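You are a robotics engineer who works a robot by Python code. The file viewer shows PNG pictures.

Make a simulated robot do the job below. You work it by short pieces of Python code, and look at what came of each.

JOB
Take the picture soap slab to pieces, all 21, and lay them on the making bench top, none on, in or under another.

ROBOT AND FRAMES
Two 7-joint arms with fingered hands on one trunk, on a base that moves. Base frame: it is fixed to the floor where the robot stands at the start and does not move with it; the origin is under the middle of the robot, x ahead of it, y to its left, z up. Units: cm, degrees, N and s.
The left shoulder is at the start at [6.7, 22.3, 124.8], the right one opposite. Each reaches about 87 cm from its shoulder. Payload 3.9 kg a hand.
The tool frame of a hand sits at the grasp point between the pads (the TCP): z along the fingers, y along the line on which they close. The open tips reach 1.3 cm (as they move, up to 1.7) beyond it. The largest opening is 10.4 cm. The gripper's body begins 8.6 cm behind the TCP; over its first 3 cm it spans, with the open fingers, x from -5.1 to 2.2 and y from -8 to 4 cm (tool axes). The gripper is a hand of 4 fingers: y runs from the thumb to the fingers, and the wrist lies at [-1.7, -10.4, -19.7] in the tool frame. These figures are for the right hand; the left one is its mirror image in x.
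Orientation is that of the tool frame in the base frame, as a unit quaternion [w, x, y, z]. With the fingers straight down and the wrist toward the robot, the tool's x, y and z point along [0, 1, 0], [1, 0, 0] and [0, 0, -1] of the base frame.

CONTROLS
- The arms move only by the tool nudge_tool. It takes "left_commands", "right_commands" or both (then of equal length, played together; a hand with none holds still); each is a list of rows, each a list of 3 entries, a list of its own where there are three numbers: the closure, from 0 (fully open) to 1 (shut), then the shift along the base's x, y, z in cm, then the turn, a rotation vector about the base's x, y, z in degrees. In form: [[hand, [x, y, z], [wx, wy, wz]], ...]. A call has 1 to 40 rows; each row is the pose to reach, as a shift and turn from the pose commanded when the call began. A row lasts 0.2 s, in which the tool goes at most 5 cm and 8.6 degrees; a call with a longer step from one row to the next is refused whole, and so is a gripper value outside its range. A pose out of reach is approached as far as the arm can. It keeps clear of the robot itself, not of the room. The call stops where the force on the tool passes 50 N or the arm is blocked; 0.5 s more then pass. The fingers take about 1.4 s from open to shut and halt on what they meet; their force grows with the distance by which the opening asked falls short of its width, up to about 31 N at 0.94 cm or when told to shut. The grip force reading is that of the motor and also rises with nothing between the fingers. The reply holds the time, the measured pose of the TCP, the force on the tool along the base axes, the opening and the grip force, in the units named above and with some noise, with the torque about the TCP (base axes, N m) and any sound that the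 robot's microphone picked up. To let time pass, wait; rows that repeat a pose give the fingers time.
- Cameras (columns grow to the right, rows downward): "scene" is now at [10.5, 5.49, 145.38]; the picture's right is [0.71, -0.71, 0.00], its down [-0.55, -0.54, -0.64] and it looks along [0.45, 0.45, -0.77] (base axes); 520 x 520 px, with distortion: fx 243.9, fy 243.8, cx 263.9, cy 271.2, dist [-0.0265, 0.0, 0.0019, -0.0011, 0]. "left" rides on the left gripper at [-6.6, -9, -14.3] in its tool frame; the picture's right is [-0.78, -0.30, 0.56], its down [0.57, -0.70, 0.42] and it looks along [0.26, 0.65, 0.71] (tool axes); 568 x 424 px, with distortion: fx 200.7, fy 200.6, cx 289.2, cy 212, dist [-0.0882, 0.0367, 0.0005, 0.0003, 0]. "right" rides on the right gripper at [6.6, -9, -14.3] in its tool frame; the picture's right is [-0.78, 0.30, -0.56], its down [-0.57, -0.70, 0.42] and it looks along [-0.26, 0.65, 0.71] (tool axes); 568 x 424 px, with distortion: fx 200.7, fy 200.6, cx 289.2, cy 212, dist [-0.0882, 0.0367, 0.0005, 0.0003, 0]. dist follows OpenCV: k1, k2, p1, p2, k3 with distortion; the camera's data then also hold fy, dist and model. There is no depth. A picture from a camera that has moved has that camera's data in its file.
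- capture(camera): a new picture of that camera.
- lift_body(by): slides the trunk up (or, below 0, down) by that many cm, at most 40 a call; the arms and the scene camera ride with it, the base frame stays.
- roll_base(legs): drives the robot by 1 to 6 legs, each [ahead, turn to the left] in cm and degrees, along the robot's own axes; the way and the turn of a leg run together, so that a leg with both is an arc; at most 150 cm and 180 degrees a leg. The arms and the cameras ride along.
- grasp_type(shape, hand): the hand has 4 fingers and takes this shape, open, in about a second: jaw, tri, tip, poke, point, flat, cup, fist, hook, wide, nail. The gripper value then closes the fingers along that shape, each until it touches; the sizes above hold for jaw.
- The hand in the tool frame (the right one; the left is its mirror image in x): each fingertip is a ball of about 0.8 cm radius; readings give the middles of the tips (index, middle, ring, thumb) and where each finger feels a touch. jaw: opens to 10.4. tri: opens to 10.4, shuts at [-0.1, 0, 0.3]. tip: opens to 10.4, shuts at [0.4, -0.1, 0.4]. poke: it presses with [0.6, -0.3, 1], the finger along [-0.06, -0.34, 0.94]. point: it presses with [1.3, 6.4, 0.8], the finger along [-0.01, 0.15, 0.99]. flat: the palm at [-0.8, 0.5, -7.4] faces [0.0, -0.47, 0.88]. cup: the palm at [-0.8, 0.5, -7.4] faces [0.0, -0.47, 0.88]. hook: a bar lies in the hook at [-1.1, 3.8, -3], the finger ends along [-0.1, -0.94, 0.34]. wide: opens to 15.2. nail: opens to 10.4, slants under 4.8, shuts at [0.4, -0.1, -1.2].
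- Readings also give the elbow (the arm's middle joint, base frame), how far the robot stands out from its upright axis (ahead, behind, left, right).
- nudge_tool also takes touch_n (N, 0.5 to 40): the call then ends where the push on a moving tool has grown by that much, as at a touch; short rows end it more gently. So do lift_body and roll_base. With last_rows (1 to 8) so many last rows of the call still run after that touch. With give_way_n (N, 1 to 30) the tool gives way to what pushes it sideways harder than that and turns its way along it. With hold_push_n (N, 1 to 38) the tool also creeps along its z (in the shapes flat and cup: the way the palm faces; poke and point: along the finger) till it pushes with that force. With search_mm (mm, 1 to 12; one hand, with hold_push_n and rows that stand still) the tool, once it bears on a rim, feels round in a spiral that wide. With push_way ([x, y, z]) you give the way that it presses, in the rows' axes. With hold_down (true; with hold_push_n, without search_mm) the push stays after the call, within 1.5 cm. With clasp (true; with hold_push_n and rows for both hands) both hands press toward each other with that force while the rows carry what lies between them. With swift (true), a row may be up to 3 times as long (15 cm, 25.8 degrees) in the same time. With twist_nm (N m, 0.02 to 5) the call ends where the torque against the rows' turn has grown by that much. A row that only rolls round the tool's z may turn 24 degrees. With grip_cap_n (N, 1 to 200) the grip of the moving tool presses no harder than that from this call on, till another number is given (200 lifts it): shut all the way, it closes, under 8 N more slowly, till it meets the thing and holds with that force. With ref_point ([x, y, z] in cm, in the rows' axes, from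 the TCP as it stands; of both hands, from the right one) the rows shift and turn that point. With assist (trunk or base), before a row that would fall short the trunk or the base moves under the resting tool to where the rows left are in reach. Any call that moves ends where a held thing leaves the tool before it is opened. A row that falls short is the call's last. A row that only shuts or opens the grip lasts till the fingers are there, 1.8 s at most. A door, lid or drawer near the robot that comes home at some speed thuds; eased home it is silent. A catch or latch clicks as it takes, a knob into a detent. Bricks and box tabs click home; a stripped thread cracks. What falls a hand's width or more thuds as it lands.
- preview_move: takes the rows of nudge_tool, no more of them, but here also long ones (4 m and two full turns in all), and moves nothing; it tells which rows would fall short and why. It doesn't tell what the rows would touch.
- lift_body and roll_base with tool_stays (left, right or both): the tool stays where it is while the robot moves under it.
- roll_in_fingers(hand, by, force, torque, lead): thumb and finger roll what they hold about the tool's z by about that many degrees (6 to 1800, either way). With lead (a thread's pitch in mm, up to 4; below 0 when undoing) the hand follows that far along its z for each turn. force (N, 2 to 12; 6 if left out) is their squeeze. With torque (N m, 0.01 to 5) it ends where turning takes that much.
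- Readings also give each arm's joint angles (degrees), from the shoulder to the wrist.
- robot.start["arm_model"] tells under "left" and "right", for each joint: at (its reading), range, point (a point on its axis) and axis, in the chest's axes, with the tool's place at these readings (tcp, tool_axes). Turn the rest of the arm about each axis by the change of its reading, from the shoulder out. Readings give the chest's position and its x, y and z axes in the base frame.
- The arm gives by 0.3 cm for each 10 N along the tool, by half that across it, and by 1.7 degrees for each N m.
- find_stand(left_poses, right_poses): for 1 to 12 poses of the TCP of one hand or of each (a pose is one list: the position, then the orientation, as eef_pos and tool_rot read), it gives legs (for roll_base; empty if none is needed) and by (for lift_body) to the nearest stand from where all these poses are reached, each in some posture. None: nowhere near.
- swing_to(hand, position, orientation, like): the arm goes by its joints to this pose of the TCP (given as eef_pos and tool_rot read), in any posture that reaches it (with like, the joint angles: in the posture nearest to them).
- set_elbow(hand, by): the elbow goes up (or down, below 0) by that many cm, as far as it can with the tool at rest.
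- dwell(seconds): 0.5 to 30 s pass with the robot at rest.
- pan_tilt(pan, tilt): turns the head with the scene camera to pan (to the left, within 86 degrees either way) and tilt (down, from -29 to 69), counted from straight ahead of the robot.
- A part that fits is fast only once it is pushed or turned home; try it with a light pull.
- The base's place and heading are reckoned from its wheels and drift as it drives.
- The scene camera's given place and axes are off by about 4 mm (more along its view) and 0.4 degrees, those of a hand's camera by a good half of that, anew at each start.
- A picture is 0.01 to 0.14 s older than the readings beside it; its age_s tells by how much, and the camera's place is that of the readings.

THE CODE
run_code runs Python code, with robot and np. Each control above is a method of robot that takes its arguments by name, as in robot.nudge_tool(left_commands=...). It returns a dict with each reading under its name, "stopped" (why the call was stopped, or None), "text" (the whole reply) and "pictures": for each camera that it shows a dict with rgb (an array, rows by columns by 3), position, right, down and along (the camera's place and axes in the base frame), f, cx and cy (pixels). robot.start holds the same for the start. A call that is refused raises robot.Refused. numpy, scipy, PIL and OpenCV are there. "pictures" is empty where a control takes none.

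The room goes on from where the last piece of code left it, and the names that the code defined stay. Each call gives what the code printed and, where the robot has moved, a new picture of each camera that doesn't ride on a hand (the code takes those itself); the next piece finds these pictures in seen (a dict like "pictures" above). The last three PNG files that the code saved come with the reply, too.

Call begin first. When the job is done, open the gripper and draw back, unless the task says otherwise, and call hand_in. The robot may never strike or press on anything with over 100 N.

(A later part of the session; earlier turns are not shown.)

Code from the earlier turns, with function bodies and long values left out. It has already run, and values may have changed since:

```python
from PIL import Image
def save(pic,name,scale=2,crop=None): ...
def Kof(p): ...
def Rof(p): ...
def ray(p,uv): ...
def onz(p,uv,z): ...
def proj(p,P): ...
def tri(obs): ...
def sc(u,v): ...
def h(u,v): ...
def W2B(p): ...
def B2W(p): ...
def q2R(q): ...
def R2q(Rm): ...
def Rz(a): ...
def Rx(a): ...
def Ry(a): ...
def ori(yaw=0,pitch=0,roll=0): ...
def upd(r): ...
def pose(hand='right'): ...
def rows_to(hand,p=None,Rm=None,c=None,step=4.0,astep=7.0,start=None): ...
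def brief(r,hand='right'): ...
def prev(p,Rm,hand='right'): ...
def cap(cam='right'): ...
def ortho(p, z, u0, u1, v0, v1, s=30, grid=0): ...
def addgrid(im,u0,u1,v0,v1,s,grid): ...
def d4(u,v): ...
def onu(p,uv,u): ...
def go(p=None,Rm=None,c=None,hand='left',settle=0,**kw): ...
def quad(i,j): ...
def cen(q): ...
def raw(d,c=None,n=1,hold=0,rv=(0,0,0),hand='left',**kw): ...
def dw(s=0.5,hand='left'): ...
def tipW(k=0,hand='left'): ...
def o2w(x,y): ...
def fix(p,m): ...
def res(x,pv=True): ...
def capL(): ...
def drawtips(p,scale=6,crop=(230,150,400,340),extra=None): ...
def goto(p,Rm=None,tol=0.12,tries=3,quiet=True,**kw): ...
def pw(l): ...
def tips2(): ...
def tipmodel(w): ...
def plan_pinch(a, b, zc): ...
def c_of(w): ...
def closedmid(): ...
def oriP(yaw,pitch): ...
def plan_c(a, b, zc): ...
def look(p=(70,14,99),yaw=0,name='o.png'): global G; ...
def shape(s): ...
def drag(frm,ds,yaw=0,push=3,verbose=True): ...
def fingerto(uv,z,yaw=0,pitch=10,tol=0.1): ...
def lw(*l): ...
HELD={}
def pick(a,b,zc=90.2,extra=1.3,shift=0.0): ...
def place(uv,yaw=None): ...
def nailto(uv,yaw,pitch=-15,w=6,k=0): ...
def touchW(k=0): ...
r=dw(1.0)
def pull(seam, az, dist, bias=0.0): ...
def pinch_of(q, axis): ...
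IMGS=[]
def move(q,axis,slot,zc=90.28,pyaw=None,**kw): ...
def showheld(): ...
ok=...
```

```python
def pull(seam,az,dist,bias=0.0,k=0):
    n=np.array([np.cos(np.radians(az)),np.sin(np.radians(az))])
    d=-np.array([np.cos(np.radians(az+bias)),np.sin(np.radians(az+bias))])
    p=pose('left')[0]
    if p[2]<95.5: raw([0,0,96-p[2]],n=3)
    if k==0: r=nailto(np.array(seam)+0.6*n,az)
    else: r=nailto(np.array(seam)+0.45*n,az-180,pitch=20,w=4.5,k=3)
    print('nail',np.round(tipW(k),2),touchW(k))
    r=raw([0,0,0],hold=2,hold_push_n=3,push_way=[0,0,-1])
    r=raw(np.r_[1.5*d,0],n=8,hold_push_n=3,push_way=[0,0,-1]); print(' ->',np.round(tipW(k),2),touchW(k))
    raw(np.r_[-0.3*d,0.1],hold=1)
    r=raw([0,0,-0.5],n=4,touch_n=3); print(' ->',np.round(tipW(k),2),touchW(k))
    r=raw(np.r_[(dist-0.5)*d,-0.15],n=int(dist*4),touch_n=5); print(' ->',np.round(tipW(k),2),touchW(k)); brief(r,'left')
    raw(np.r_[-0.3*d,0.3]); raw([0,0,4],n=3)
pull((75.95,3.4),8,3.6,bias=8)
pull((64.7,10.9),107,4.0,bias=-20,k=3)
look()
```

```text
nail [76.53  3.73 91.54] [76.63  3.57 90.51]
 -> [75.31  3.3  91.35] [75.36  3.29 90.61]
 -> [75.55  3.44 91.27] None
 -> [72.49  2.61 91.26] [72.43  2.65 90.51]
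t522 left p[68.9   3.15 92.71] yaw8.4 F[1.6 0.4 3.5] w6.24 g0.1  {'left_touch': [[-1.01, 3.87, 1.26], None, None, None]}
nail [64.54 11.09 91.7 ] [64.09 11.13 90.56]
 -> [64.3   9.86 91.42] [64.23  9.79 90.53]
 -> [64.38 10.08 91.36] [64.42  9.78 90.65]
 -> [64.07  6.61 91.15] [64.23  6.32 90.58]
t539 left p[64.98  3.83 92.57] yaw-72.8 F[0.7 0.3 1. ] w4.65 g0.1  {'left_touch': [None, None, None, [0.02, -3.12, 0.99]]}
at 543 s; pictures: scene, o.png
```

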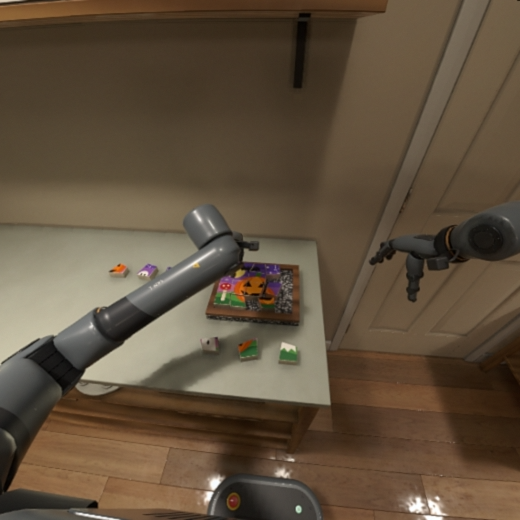

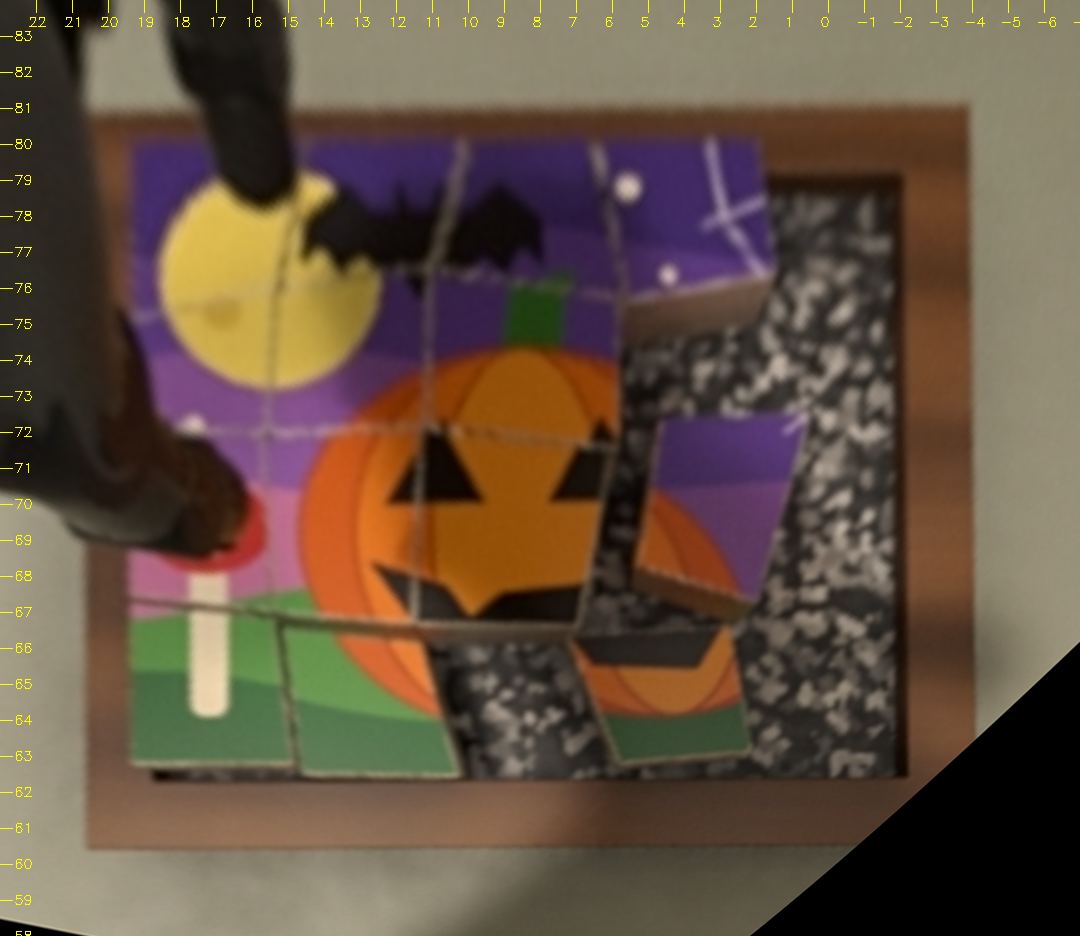

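```python
ok=move(lw((618,763),(752,750),(728,626),(570,637)),'v',(76,28.5),zc=90.0,pyaw=-30)
if ok: ok=move(lw((637,567),(757,602),(810,413),(661,420)),'u',(67,55),zc=90.0)
if ok: ok=move(lw((626,302),(775,277),(760,138),(597,142)),'u',(67,46))
showheld()
if ok: look(p=(70,18,99))
```

```text
wedge 9.9 [64.23  6.38] [65.33  2.53]
pick w=4.00 yaw=-64 err=[ 0.04 -0.03  0.12]
t551 left p[65.21  4.58 90.23] yaw-63.5 F[-0.4 -0.7 -0.1] w5.25 g0.1  
t553 left p[65.2   4.57 90.21] yaw-63.6 F[0.5 0.6 0.4] w3.57 g8.2  {'left_touch': [[-0.71, 2.01, 0.43], None, None, [-0.03, -1.96, 0.28]]}
t555 left p[65.29  4.46 94.16] yaw-63.6 F[ 0.1 -0.5  0. ] w3.43 g7.6  {'left_touch': [[-0.68, 1.91, 0.43], None, None, [-0.02, -2.04, 0.3]]}
place dz=0.19 t562 left p[76.27 28.72 88.15] yaw-30.4 F[-0.1  0.3  0.5] w3.43 g8.5 STOP:stopped in row 9 (left hand): the force on the tool changed by as much as was asked; the commanded pose now lies on the row's line, as far along as the tool got {'left_touch': [[-0.67, 1.9, 0.41], None, None, [0.07, -1.99, 0.36]]}
wedge 18.9 [67.67  3.3 ] [72.42  2.74]
pick w=4.79 yaw=3 err=[-0.06 -0.   -0.11]
t572 left p[70.21  3.51 90.46] yaw2.5 F[-0.2  0.3  0.3] w6.07 g0.1  
t573 left p[70.21  3.52 90.42] yaw2.5 F[ 0.2 -0.3  0. ] w4.31 g7.8  {'left_touch': [[-0.87, 2.18, 0.34], None, None, [-0.13, -2.56, 0.25]]}
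t576 left p[70.12  3.66 94.34] yaw2.5 F[-0.4  0.3 -0.8] w4.31 g7.5  {'left_touch': [[-0.95, 2.23, 0.44], None, None, [-0.05, -2.63, 0.3]]}
place dz=0.10 t584 left p[67.09 55.5  88.27] yaw0.0 F[-0.3 -0.2  0.8] w4.31 g7.6 STOP:stopped in row 10 (left hand): the force on the tool changed by as much as was asked; the commanded pose now lies on the row's line, as far along as the tool got {'left_touch': [[-0.92, 2.12, 0.42], None, None, [-0.19, -2.63, 0.28]]}
wedge 8.1 [75.93  3.7 ] [80.11  4.1 ]
pick w=4.20 yaw=16 err=[-0.14 -0.07  0.09]
t596 left p[78.17  4.45 90.54] yaw15.6 F[ 0.6 -0.7 -0.3] w5.4 g0.0  
t598 left p[78.13  4.46 90.55] yaw15.6 F[-0.5  0.2  0.8] w3.68 g8.4  {'left_touch': [[-0.72, 1.94, 0.38], None, None, [0.08, -2.21, 0.34]]}
t601 left p[78.01  4.43 94.34] yaw15.6 F[ 0.3 -1.8 -0.5] w3.71 g7.9  {'left_touch': [[-0.82, 1.99, 0.36], None, None, [-0.08, -2.24, 0.24]]}
place dz=0.06 t609 left p[67.02 46.69 88.36] yaw0.3 F[-0.9  0.3  0.2] w3.71 g7.8 STOP:stopped in row 10 (left hand): the force on the tool changed by as much as was asked; the commanded pose now lies on the row's line, as far along as the tool got {'left_touch': [[-0.84, 1.92, 0.46], None, None, [-0.04, -2.28, 0.31]]}
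at 615 s; pictures: scene, h.png, o.png
```

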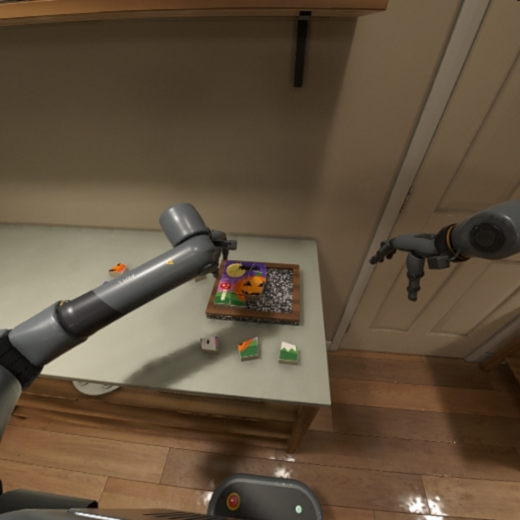

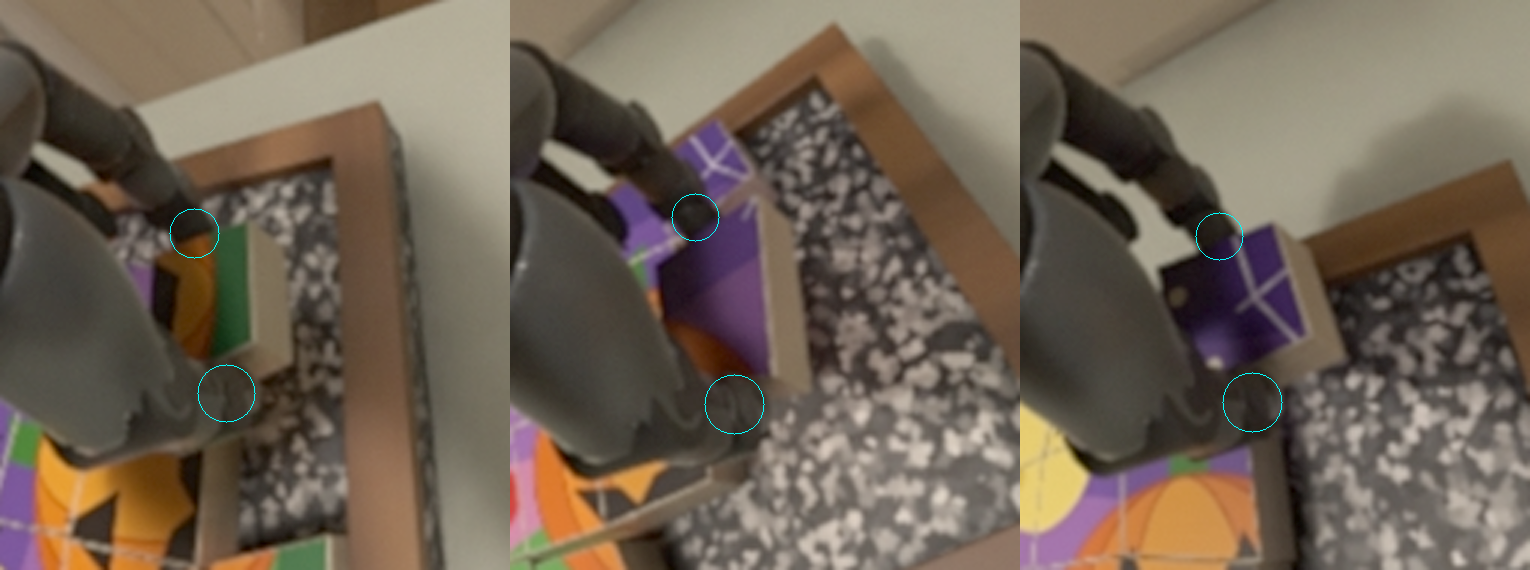

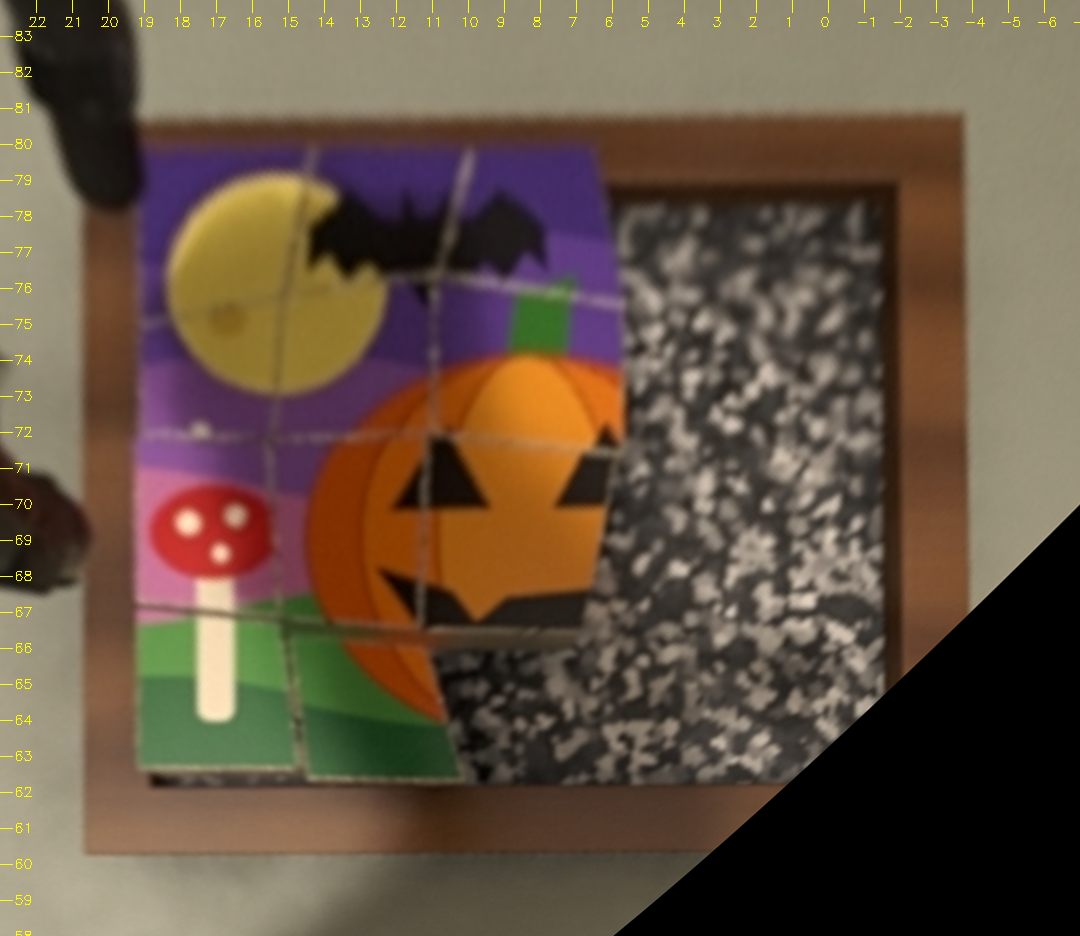

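```python
Rm=oriP(-92,20); P=np.array([74.2,11.4,91.5])-Rm@tipmodel(4.5)[1]
t=robot.preview_move(left_commands=rows_to('left',P,Rm))['text']; print(t[:300])
if t.startswith('every'):
    pull((74.2,10.95),88,5.8,bias=-6,k=3)
    look(p=(70,18,99))
```

```text
every row is in reach
left fingertips at the last pose, as now bent (base frame): [[63.9, 35.9, 93.7], [63.9, 41.3, 97.2], [65.4, 42.6, 97.8], [62.5, 42.1, 91.5]]
nail [74.3  11.35 91.66] [73.9  11.4  90.63]
 -> [74.04 10.12 91.37] [74.13  9.91 90.48]
 -> [73.92 10.2  91.32] [74.02  9.94 90.6 ]
 -> [73.36  6.24 91.41] [73.42  6.25 90.49]
t630 left p[73.32  3.53 92.66] yaw-91.9 F[0.8 0.3 4. ] w4.46 g0.0 STOP:stopped in row 19 (left hand): the force on the tool changed by as much as was asked; the commanded pose now lies on the row's line, as far along as the tool got {'left_touch': [None, None, None, [0.01, -3.29, 1.13]]}
at 635 s; pictures: scene, o.png
```

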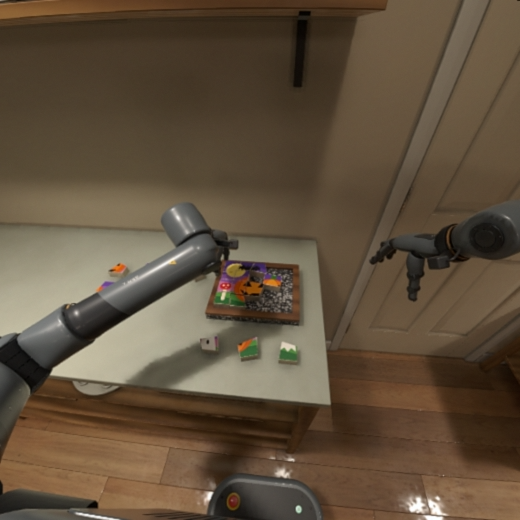

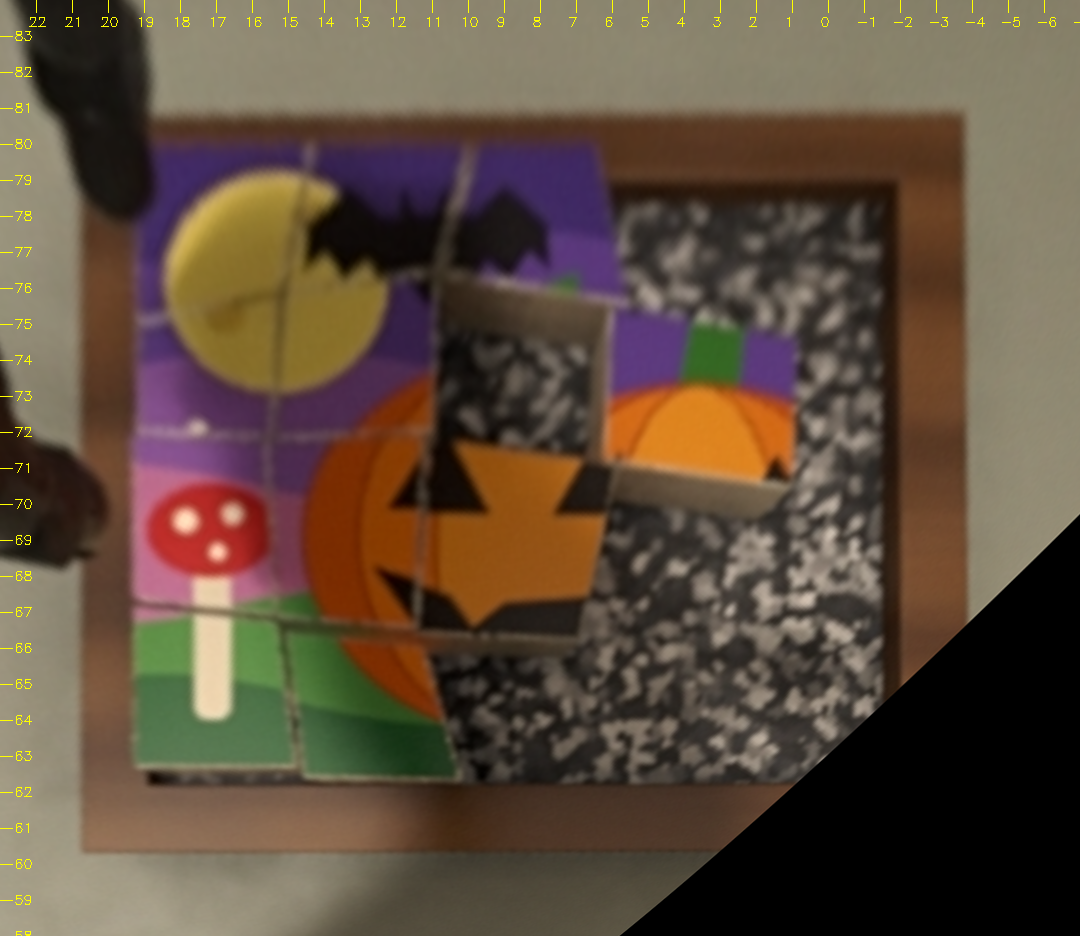

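```python
ok=move(lw((419,629),(582,637),(614,463),(429,438)),'u',(67,37),zc=90.0)
if ok: ok=move(lw((607,460),(793,483),(795,338),(610,308)),'u',(67,28.3),zc=90.0)
if ok: ok=move(lw((440,275),(628,304),(598,143),(473,143)),'u',(58,63.5))
showheld()
if ok: look(p=(70,20,99))
```

```text
wedge 4.9 [66.42  9.07] [71.5  8.6]
pick w=5.10 yaw=4 err=[ 0.06 -0.11  0.05]
t639 left p[68.99  9.44 90.3 ] yaw3.6 F[0.8 0.6 0.9] w6.65 g0.1  
t641 left p[68.99  9.44 90.28] yaw3.7 F[-0.2 -1.4 -0.4] w4.73 g8.3  {'left_touch': [[-0.85, 2.29, 0.38], None, None, [-0.02, -2.9, 0.35]]}
t644 left p[69.05  9.32 93.86] yaw3.6 F[ 0.2  0.2 -1.1] w4.7 g7.5  {'left_touch': [[-0.79, 2.33, 0.32], None, None, [-0.11, -2.95, 0.34]]}
place dz=-0.04 t650 left p[67.07 37.36 87.99] yaw0.4 F[0.4 0.1 0.1] w4.7 g8.4 STOP:stopped in row 10 (left hand): the force on the tool changed by as much as was asked; the commanded pose now lies on the row's line, as far along as the tool got {'left_touch': [[-0.86, 2.32, 0.36], None, None, [-0.14, -2.91, 0.32]]}
wedge 2.2 [70.94  3.83] [74.99  3.25]
pick w=4.09 yaw=2 err=[ 0.02  0.02 -0.06]
t661 left p[73.05  3.99 90.41] yaw1.9 F[ 0.2  0.2 -0.3] w5.38 g0.0  
t663 left p[73.04  3.99 90.42] yaw1.9 F[-0.6  0.3  1. ] w3.62 g8.2  {'left_touch': [[-0.79, 1.97, 0.39], None, None, [0.03, -2.18, 0.35]]}
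t666 left p[72.89  3.82 94.17] yaw1.9 F[-1.   0.6 -1.2] w3.65 g7.9  {'left_touch': [[-0.7, 2.03, 0.36], None, None, [-0.12, -2.19, 0.36]]}
place dz=0.12 t672 left p[66.79 28.73 88.29] yaw0.4 F[-0.5 -0.1 -0.1] w3.73 g8.2 STOP:stopped in row 10 (left hand): the force on the tool changed by as much as was asked; the commanded pose now lies on the row's line, as far along as the tool got {'left_touch': [[-0.83, 2.02, 0.42], None, None, [0.04, -2.23, 0.33]]}
wedge 8.8 [75.97  8.23] [80.03  7.92]
pick w=4.07 yaw=6 err=[0.07 0.08 0.06]
t682 left p[78.01  8.48 90.57] yaw6.2 F[ 0.4 -0.3 -0.2] w5.35 g0.0  
t684 left p[78.02  8.47 90.58] yaw6.2 F[ 0.  -0.4 -0.1] w3.4 g8.3  {'left_touch': [[-0.79, 1.79, 0.41], None, None, [-0.06, -2.23, 0.29]]}
t686 left p[78.06  8.44 94.52] yaw6.2 F[-1.2 -0.5 -0.1] w3.4 g8.0  {'left_touch': [[-0.84, 1.83, 0.39], None, None, [-0.05, -2.21, 0.34]]}
place dz=-0.01 t695 left p[58.13 63.73 88.32] yaw0.1 F[-0.7  0.4  0.4] w3.4 g8.2 STOP:stopped in row 9 (left hand): the force on the tool changed by as much as was asked; the commanded pose now lies on the row's line, as far along as the tool got {'left_touch': [[-0.8, 1.83, 0.34], None, None, [-0.14, -2.11, 0.26]]}
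at 702 s; pictures: scene, h.png, o.png
```

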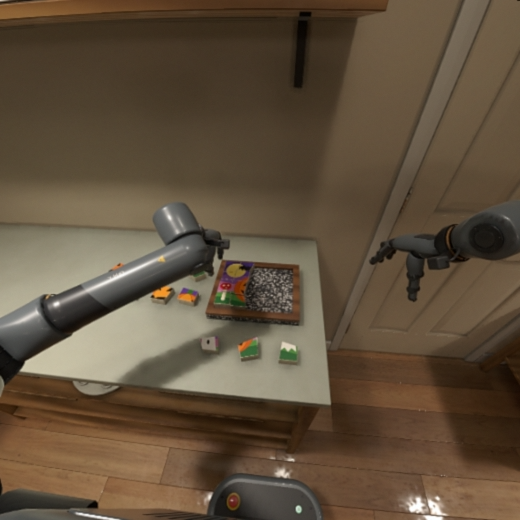

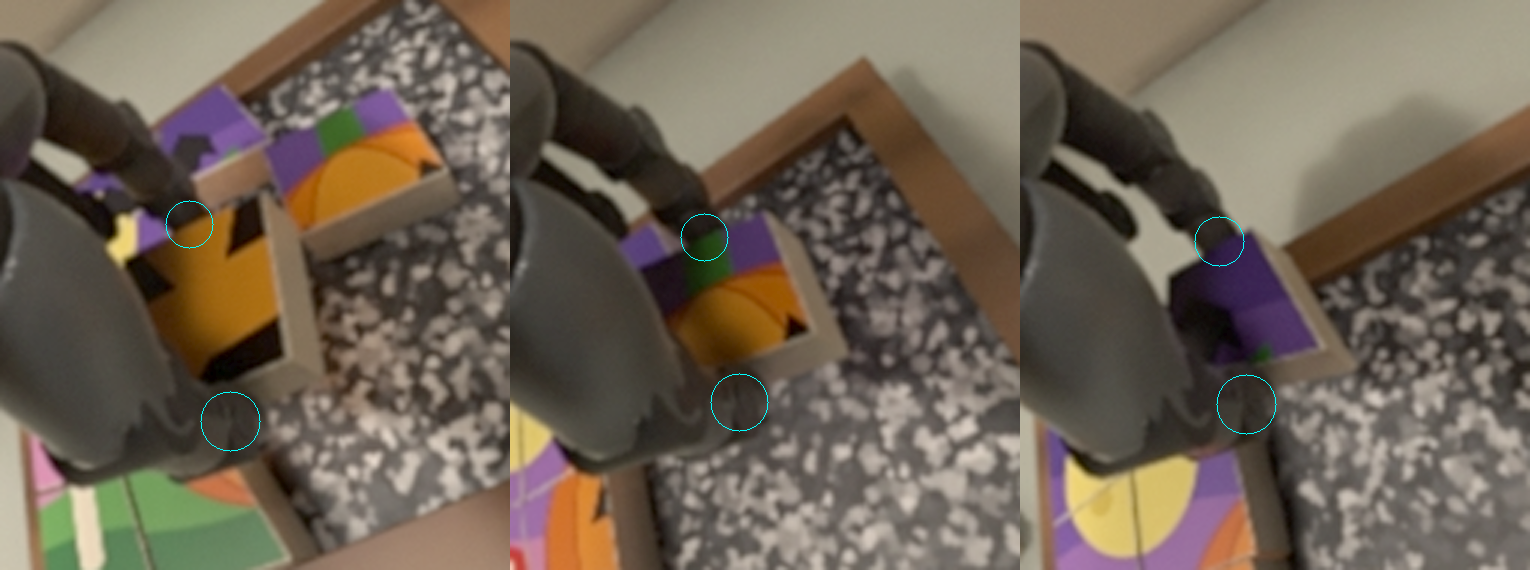

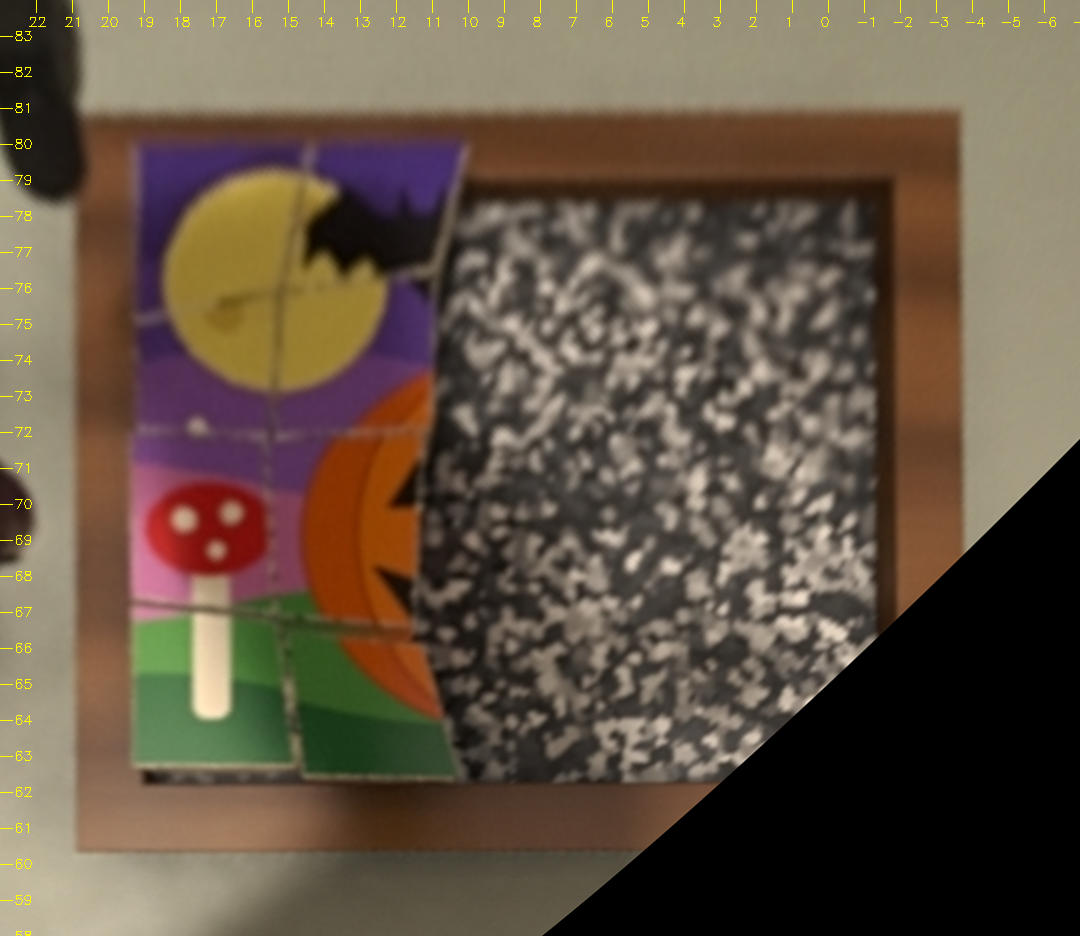

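```python
pull((69.4,15.45),93,5.8,bias=-5,k=3)
look(p=(70,21,99))
```

```text
nail [69.41 15.98 91.71] [69.04 15.97 90.64]
 -> [69.24 14.52 91.46] [69.42 14.47 90.46]
 -> [69.31 14.84 91.61] None
 -> [69.01  9.24 91.19] [69.21  8.98 90.47]
t718 left p[69.24  6.44 92.56] yaw-86.5 F[-0.2  0.7  3.4] w4.66 g0.1  {'left_touch': [None, None, None, [0.13, -3.1, 1.1]]}
at 723 s; pictures: scene, o.png
```

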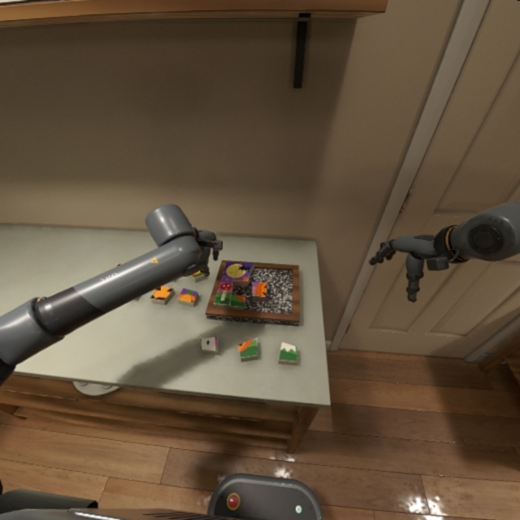

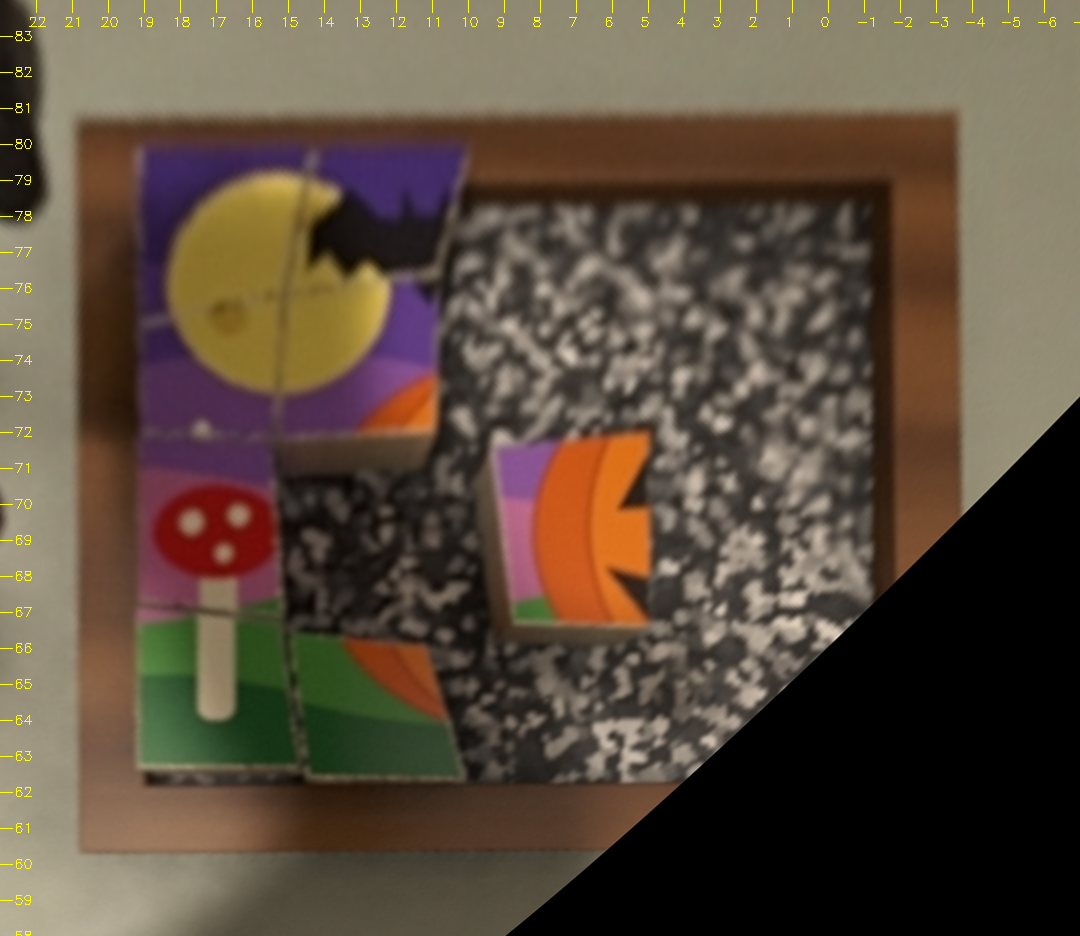

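```python
ok=move(lw((511,624),(651,625),(651,433),(494,445)),'u',(57.7,55),zc=90.0)
if ok: ok=move(lw((308,776),(466,779),(428,646),(292,631)),'u',(57.7,46),zc=90.33)
if ok: ok=move(lw((138,604),(286,617),(276,438),(140,433)),'v',(57.7,37),zc=90.33)
if ok: ok=move(lw((137,767),(300,767),(283,619),(138,607)),'v',(57.7,28),zc=90.33)
if IMGS: Image.fromarray(np.hstack(IMGS)).save('h.png'); IMGS.clear()
if ok: look(p=(70,21,99))
```

```text
wedge 4.8 [66.65  6.87] [71.81  7.05]
pick w=5.16 yaw=11 err=[ 0.14  0.14 -0.07]
t728 left p[69.13  7.32 90.42] yaw10.5 F[ 0.9 -0.1  0.6] w6.18 g0.1  
t730 left p[69.13  7.33 90.43] yaw10.4 F[-0.1  0.2  0.4] w4.67 g8.1  {'left_touch': [[-0.89, 2.35, 0.37], None, None, [-0.12, -2.85, 0.27]]}
t732 left p[69.24  7.39 94.23] yaw10.5 F[0.5 0.1 0.4] w4.7 g7.8  {'left_touch': [[-0.92, 2.37, 0.38], None, None, [-0.28, -2.74, 0.29]]}
place dz=0.19 t740 left p[57.8  55.58 88.37] yaw0.6 F[-0.2  0.7  0.6] w4.69 g8.3 STOP:stopped in row 8 (left hand): the force on the tool changed by as much as was asked; the commanded pose now lies on the row's line, as far along as the tool got {'left_touch': [[-0.94, 2.39, 0.29], None, None, [-0.17, -2.77, 0.31]]}
wedge 5.2 [62.41 12.77] [66.21 12.52]
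pick w=3.81 yaw=7 err=[ 0.06  0.09 -0.03]
t751 left p[64.32 13.03 90.71] yaw7.2 F[ 0.4 -0.2 -0.6] w5.11 g0.1  
t752 left p[64.34 13.03 90.68] yaw7.2 F[ 2.  -0.6 -0.3] w3.36 g7.7  {'left_touch': [[-0.78, 1.78, 0.42], None, None, [-0.15, -1.84, 0.3]]}
t755 left p[64.26 12.96 94.71] yaw7.2 F[ 0.1 -0.4 -0.2] w3.33 g7.6  {'left_touch': [[-0.77, 1.75, 0.36], None, None, [-0.05, -2.05, 0.32]]}
place dz=0.15 t762 left p[57.81 46.55 88.58] yaw-0.3 F[-0.   0.4  0.4] w3.23 g8.7 STOP:stopped in row 9 (left hand): the force on the tool changed by as much as was asked; the commanded pose now lies on the row's line, as far along as the tool got {'left_touch': [[-0.77, 1.75, 0.42], None, None, [-0.05, -1.98, 0.3]]}
wedge 3.9 [69.39 19.14] [69.48 15.2 ]
pick w=3.94 yaw=-78 err=[ 0.17 -0.15  0.02]
t776 left p[69.75 17.29 90.66] yaw-78.2 F[-0.2 -0.4  0.3] w5.16 g0.0  {'left_touch': [None, None, None, [-0.39, -3.9, 1.29]]}
t778 left p[69.72 17.31 90.67] yaw-78.0 F[-0.6  0.3  1.6] w3.3 g7.7  {'left_touch': [[-0.86, 1.65, 0.43], None, None, [-0.11, -2.45, 0.44]]}
t780 left p[69.83 17.13 94.42] yaw-78.0 F[ 0.7 -0.1  0.8] w3.27 g7.8  {'left_touch': [[-0.83, 1.53, 0.4], None, None, [0.06, -2.13, 0.32]]}
place dz=-0.02 t787 left p[57.93 37.32 88.4 ] yaw-50.3 F[ 0.2 -0.8  0.7] w3.28 g8.1 STOP:stopped in row 10 (left hand): the force on the tool changed by as much as was asked; the commanded pose now lies on the row's line, as far along as the tool got {'left_touch': [[-0.74, 1.71, 0.4], None, None, [-0.13, -2.19, 0.32]]}
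wedge 6.9 [64.68 19.18] [64.91 14.92]
pick w=4.27 yaw=-77 err=[-0.01 -0.27 -0.03]
t796 left p[65.29 17.3  90.71] yaw-77.1 F[0.7 0.8 0.3] w5.51 g0.0  
t798 left p[65.28 17.25 90.72] yaw-76.9 F[ 0.4 -1.1  0.3] w3.63 g7.8  {'left_touch': [[-0.89, 2.07, 0.41], None, None, [-0.07, -2.24, 0.3]]}
t800 left p[65.1  17.1  94.41] yaw-77.1 F[ 0.4  0.5 -0.7] w3.67 g7.8  {'left_touch': [[-0.93, 1.98, 0.37], None, None, [-0.14, -2.39, 0.35]]}
place dz=0.11 t806 left p[58.04 28.27 88.58] yaw-49.9 F[-0.3  0.   0.5] w3.7 g7.8 STOP:stopped in row 9 (left hand): the force on the tool changed by as much as was asked; the commanded pose now lies on the row's line, as far along as the tool got {'left_touch': [[-0.78, 1.99, 0.38], None, None, [-0.14, -2.35, 0.29]]}
at 812 s; pictures: scene, o.png
```

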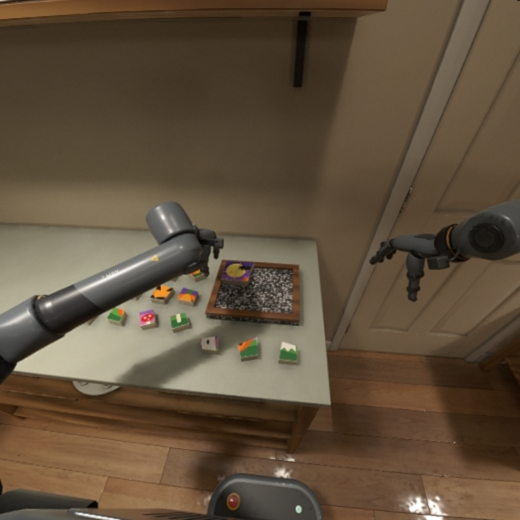

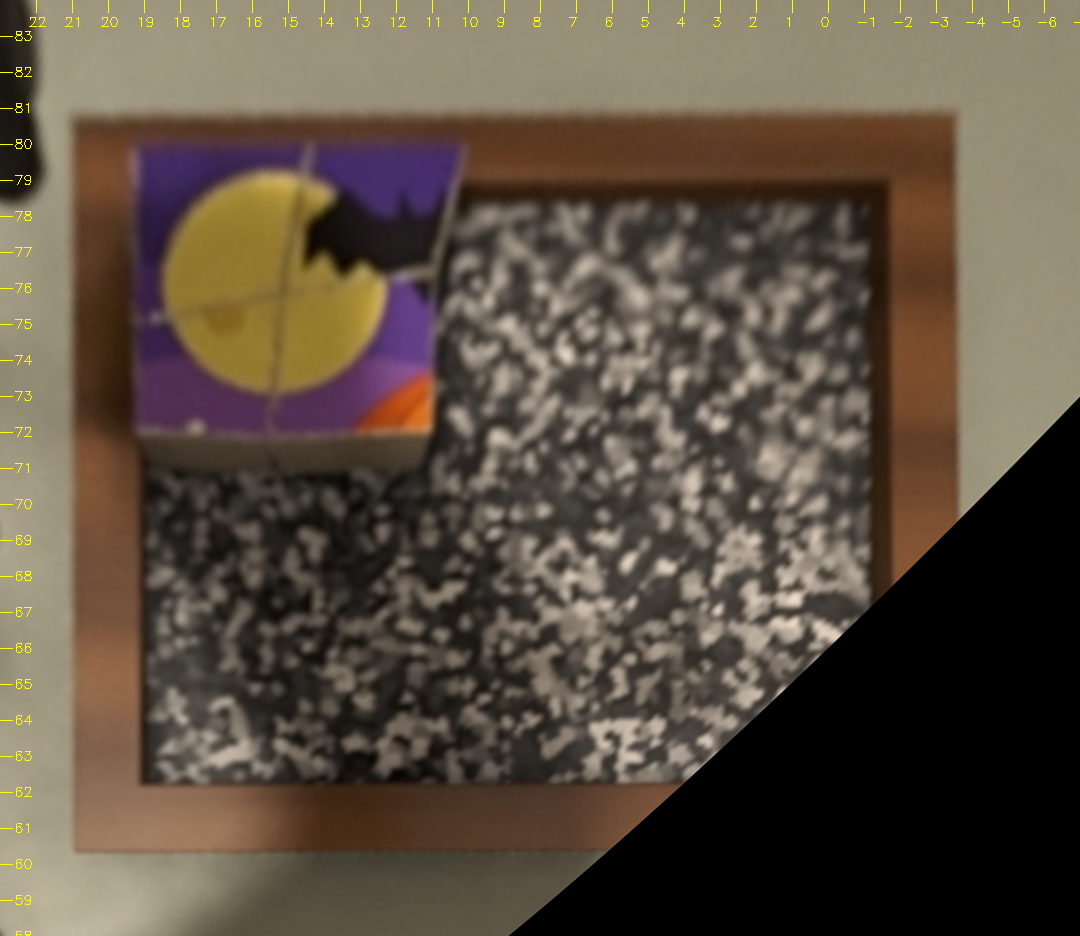

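```python
pull((76.15,13.05),7,5.3,bias=3)
look(p=(70,21,99))
```

```text
nail [76.51 13.1  91.35] [76.64 13.03 90.55]
 -> [75.21 12.83 91.26] [75.26 12.69 90.6 ]
 -> [75.53 12.8  91.24] [75.21 12.71 90.45]
 -> [70.66 12.04 91.15] [70.56 12.05 90.51]
t826 left p[67.23 12.62 92.5 ] yaw7.2 F[ 1.4 -1.1  3.7] w6.17 g0.0  {'left_touch': [[-0.97, 3.63, 1.12], None, None, None]}
at 829 s; pictures: scene, o.png
```

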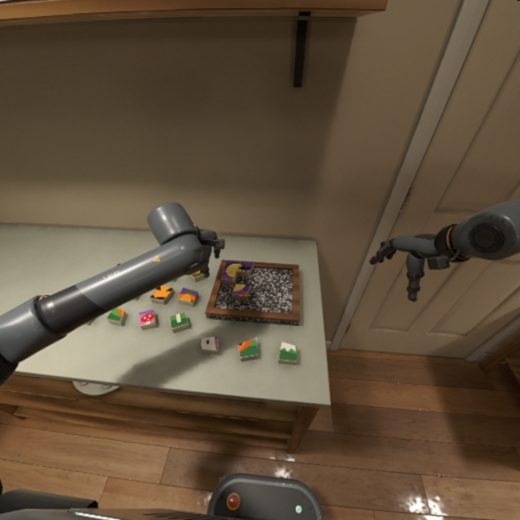

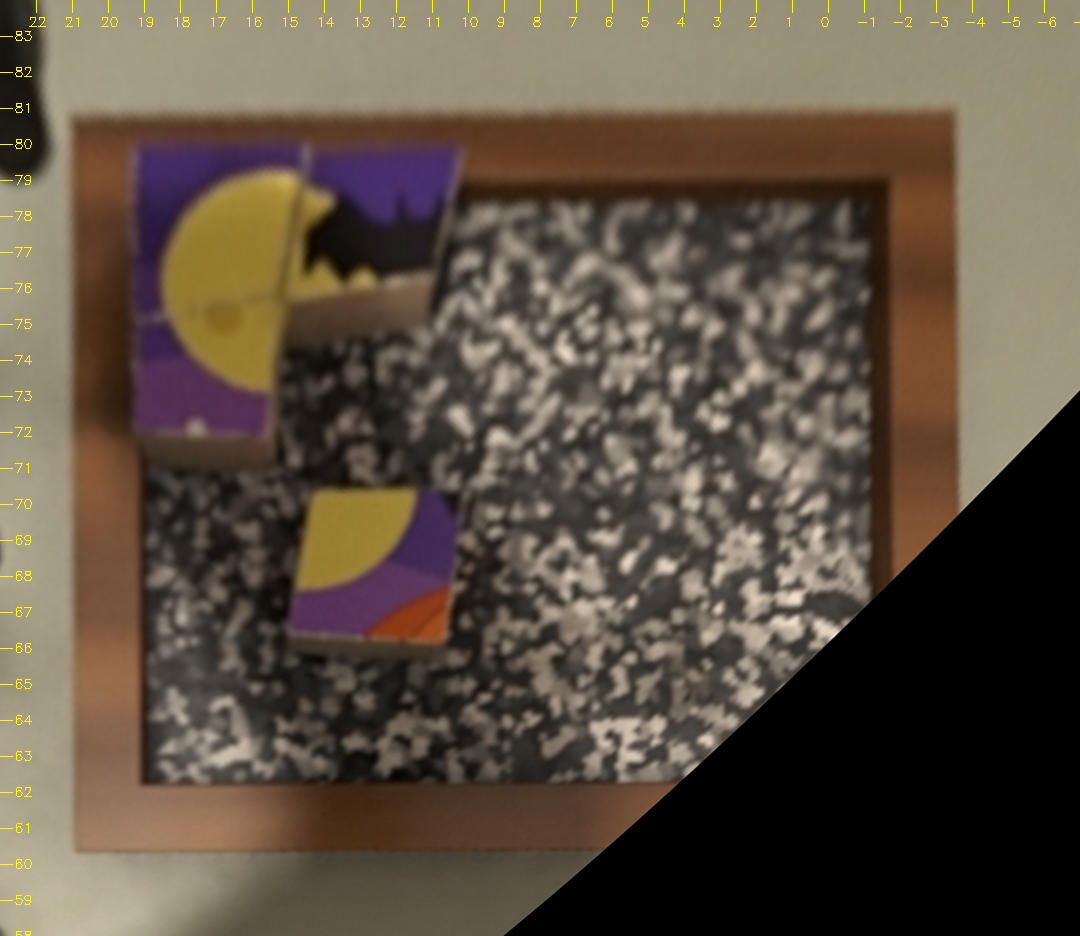

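```python
ok=move(lw((289,635),(446,643),(467,487),(314,490)),'u',(48.8,55),zc=90.0)
if ok: ok=move(lw((285,298),(433,272),(461,146),(308,146)),'u',(48.8,46),zc=90.3)
if ok: ok=move(lw((136,433),(269,436),(283,296),(136,321)),'v',(48.8,37),zc=90.33)
if ok: ok=move(lw((136,321),(283,296),(306,146),(134,146)),'v',(48.8,27.5),zc=90.33)
if IMGS: Image.fromarray(np.hstack(IMGS)).save('h.png'); IMGS.clear()
if ok: look(p=(70,18,102))
```

```text
wedge 4.0 [66.23 12.48] [70.43 12.42]
pick w=4.19 yaw=9 err=[-0.13  0.05  0.06]
t834 left p[68.51 12.88 90.29] yaw9.0 F[-0.6  0.4  0.5] w5.53 g0.0  
t835 left p[68.53 12.91 90.31] yaw9.0 F[ 0.5 -0.1  0.2] w3.61 g8.3  {'left_touch': [[-0.84, 1.88, 0.36], None, None, [-0.11, -2.29, 0.29]]}
t838 left p[68.6  13.06 94.14] yaw9.0 F[ 0.3 -0.3 -1.1] w3.61 g8.5  {'left_touch': [[-0.82, 1.91, 0.4], None, None, [-0.06, -2.3, 0.29]]}
place dz=-0.03 t846 left p[48.75 55.4  88.03] yaw0.1 F[ 0.6 -0.4  0.8] w3.56 g8.1 STOP:stopped in row 10 (left hand): the force on the tool changed by as much as was asked; the commanded pose now lies on the row's line, as far along as the tool got {'left_touch': [[-0.76, 1.92, 0.39], None, None, [-0.1, -2.27, 0.26]]}
wedge 10.0 [76.16 12.57] [79.94 12.9 ]
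pick w=3.80 yaw=16 err=[ 0.07 -0.23 -0.05]
t857 left p[77.98 13.44 90.7 ] yaw15.7 F[0.1 0.  0.5] w5.17 g0.1  
t859 left p[78.   13.44 90.7 ] yaw15.7 F[ 0.7 -0.2 -0.6] w3.26 g7.8  {'left_touch': [[-0.68, 1.71, 0.46], None, None, [0.0, -2.1, 0.28]]}
t861 left p[78.01 13.37 94.51] yaw15.7 F[ 0.6 -0.3 -0.1] w3.34 g8.2  {'left_touch': [[-0.77, 1.73, 0.4], None, None, [-0.05, -2.1, 0.29]]}
place dz=0.01 t869 left p[48.71 46.53 88.46] yaw0.2 F[ 0.9 -0.3  0.6] w3.34 g7.9 STOP:stopped in row 9 (left hand): the force on the tool changed by as much as was asked; the commanded pose now lies on the row's line, as far along as the tool got {'left_touch': [[-0.83, 1.68, 0.42], None, None, [-0.12, -2.08, 0.4]]}
wedge 5.7 [73.81 19.22] [73.62 15.35]
pick w=3.87 yaw=-82 err=[ 0.05 -0.03 -0.07]
t882 left p[74.15 17.25 90.75] yaw-82.2 F[-0.   0.1 -1. ] w5.23 g0.0  
t884 left p[74.13 17.26 90.73] yaw-82.2 F[-0.9  0.1 -0.7] w3.45 g8.3  {'left_touch': [[-0.84, 1.74, 0.46], None, None, [-0.09, -2.12, 0.25]]}
t886 left p[74.16 17.22 94.52] yaw-82.2 F[ 0.2  0.4 -0.1] w3.34 g7.9  {'left_touch': [[-0.81, 1.75, 0.42], None, None, [-0.13, -2.13, 0.34]]}
place dz=0.07 t893 left p[49.3  37.48 88.55] yaw-49.9 F[-0.3  1.2  0.6] w3.38 g8.0 STOP:stopped in row 10 (left hand): the force on the tool changed by as much as was asked; the commanded pose now lies on the row's line, as far along as the tool got {'left_touch': [[-0.83, 1.74, 0.38], None, None, [-0.03, -2.09, 0.28]]}
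wedge 9.4 [77.9  19.25] [77.59 14.86]
pick w=4.40 yaw=-84 err=[ 0.07 -0.05 -0.06]
t904 left p[78.16 17.02 90.74] yaw-83.8 F[ 0.5  0.6 -0.6] w5.62 g0.1  
t906 left p[78.14 17.06 90.75] yaw-83.8 F[-0.9 -0.9 -1. ] w3.91 g8.7  {'left_touch': [[-0.66, 2.07, 0.44], None, None, [0.08, -2.3, 0.34]]}
t909 left p[78.22 17.03 94.64] yaw-83.8 F[ 0.2 -0.3 -0.3] w3.9 g8.1  {'left_touch': [[-0.74, 2.07, 0.37], None, None, [0.08, -2.33, 0.27]]}
place dz=0.04 t916 left p[49.15 27.87 88.54] yaw-50.3 F[-0.4 -0.3  0.2] w3.64 g8.3 STOP:stopped in row 8 (left hand): the force on the tool changed by as much as was asked; the commanded pose now lies on the row's line, as far along as the tool got {'left_touch': [[-0.64, 1.98, 0.33], None, None, [-0.02, -2.28, 0.26]]}
at 923 s; pictures: scene, o.png
```

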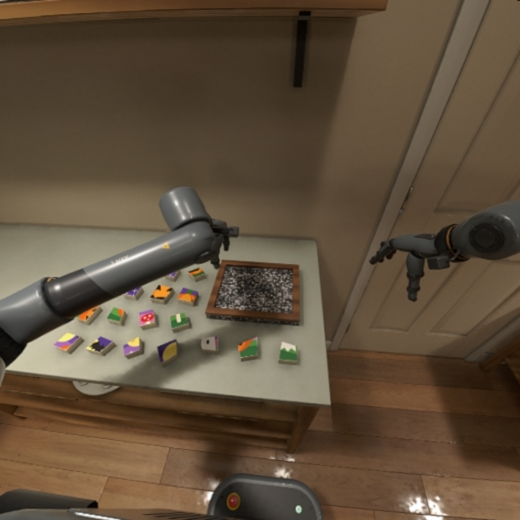

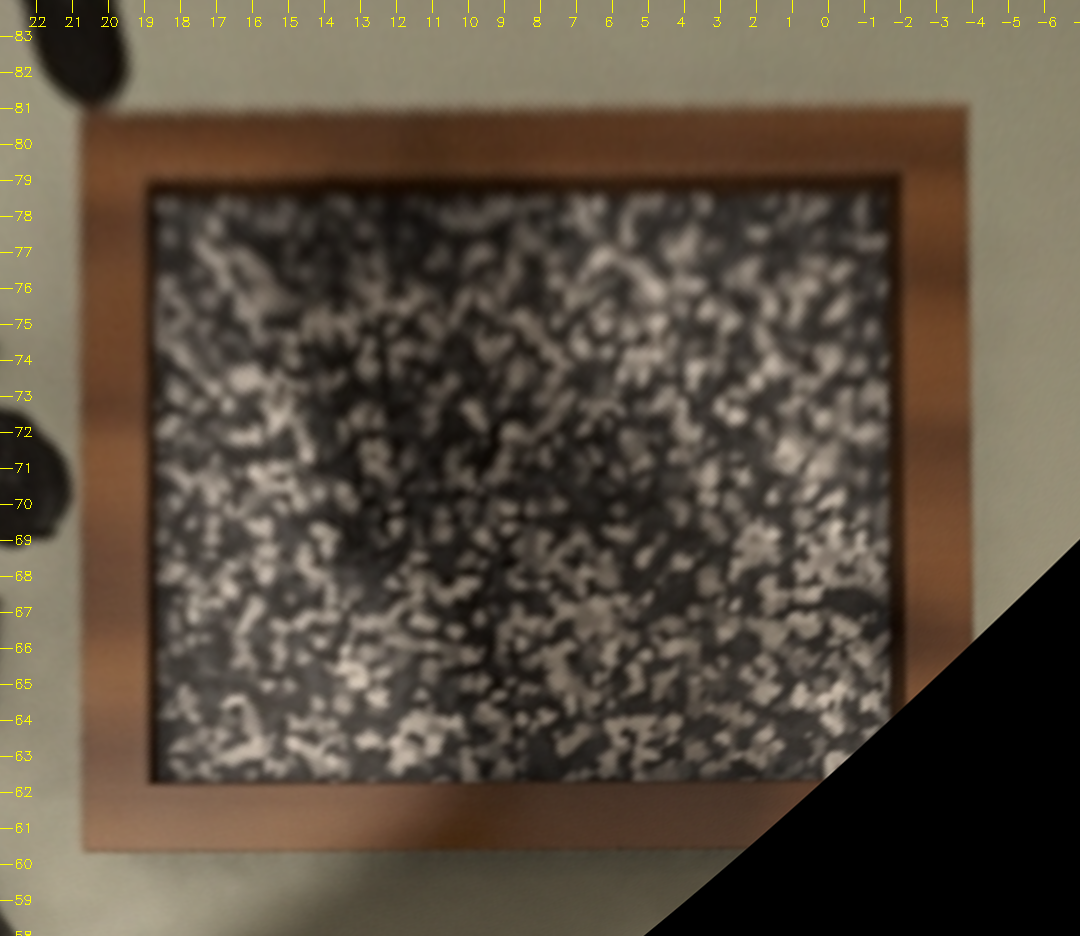

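```python
save(seen['scene'],'s.png',5,(40,250,310,390))
go([54,38,99],ori(0),settle=2); G=capL(); save(G,'l.png')
go([64,56,112],ori(0),settle=2); G2=capL()
Image.fromarray(ortho(G2,88.4,40,86,10,72,18,5)).save('o.png')
```

```text
t925 left p[53.62 38.55 99.23] yaw-0.1 F[-0.4 -0.2  0. ] w5.43 g0.0  
t927 left p[ 63.8   55.51 112.11] yaw-0.1 F[ 0.6 -0.7 -0.8] w5.43 g0.2
at 927 s; pictures: scene, s.png, l.png, o.png
```

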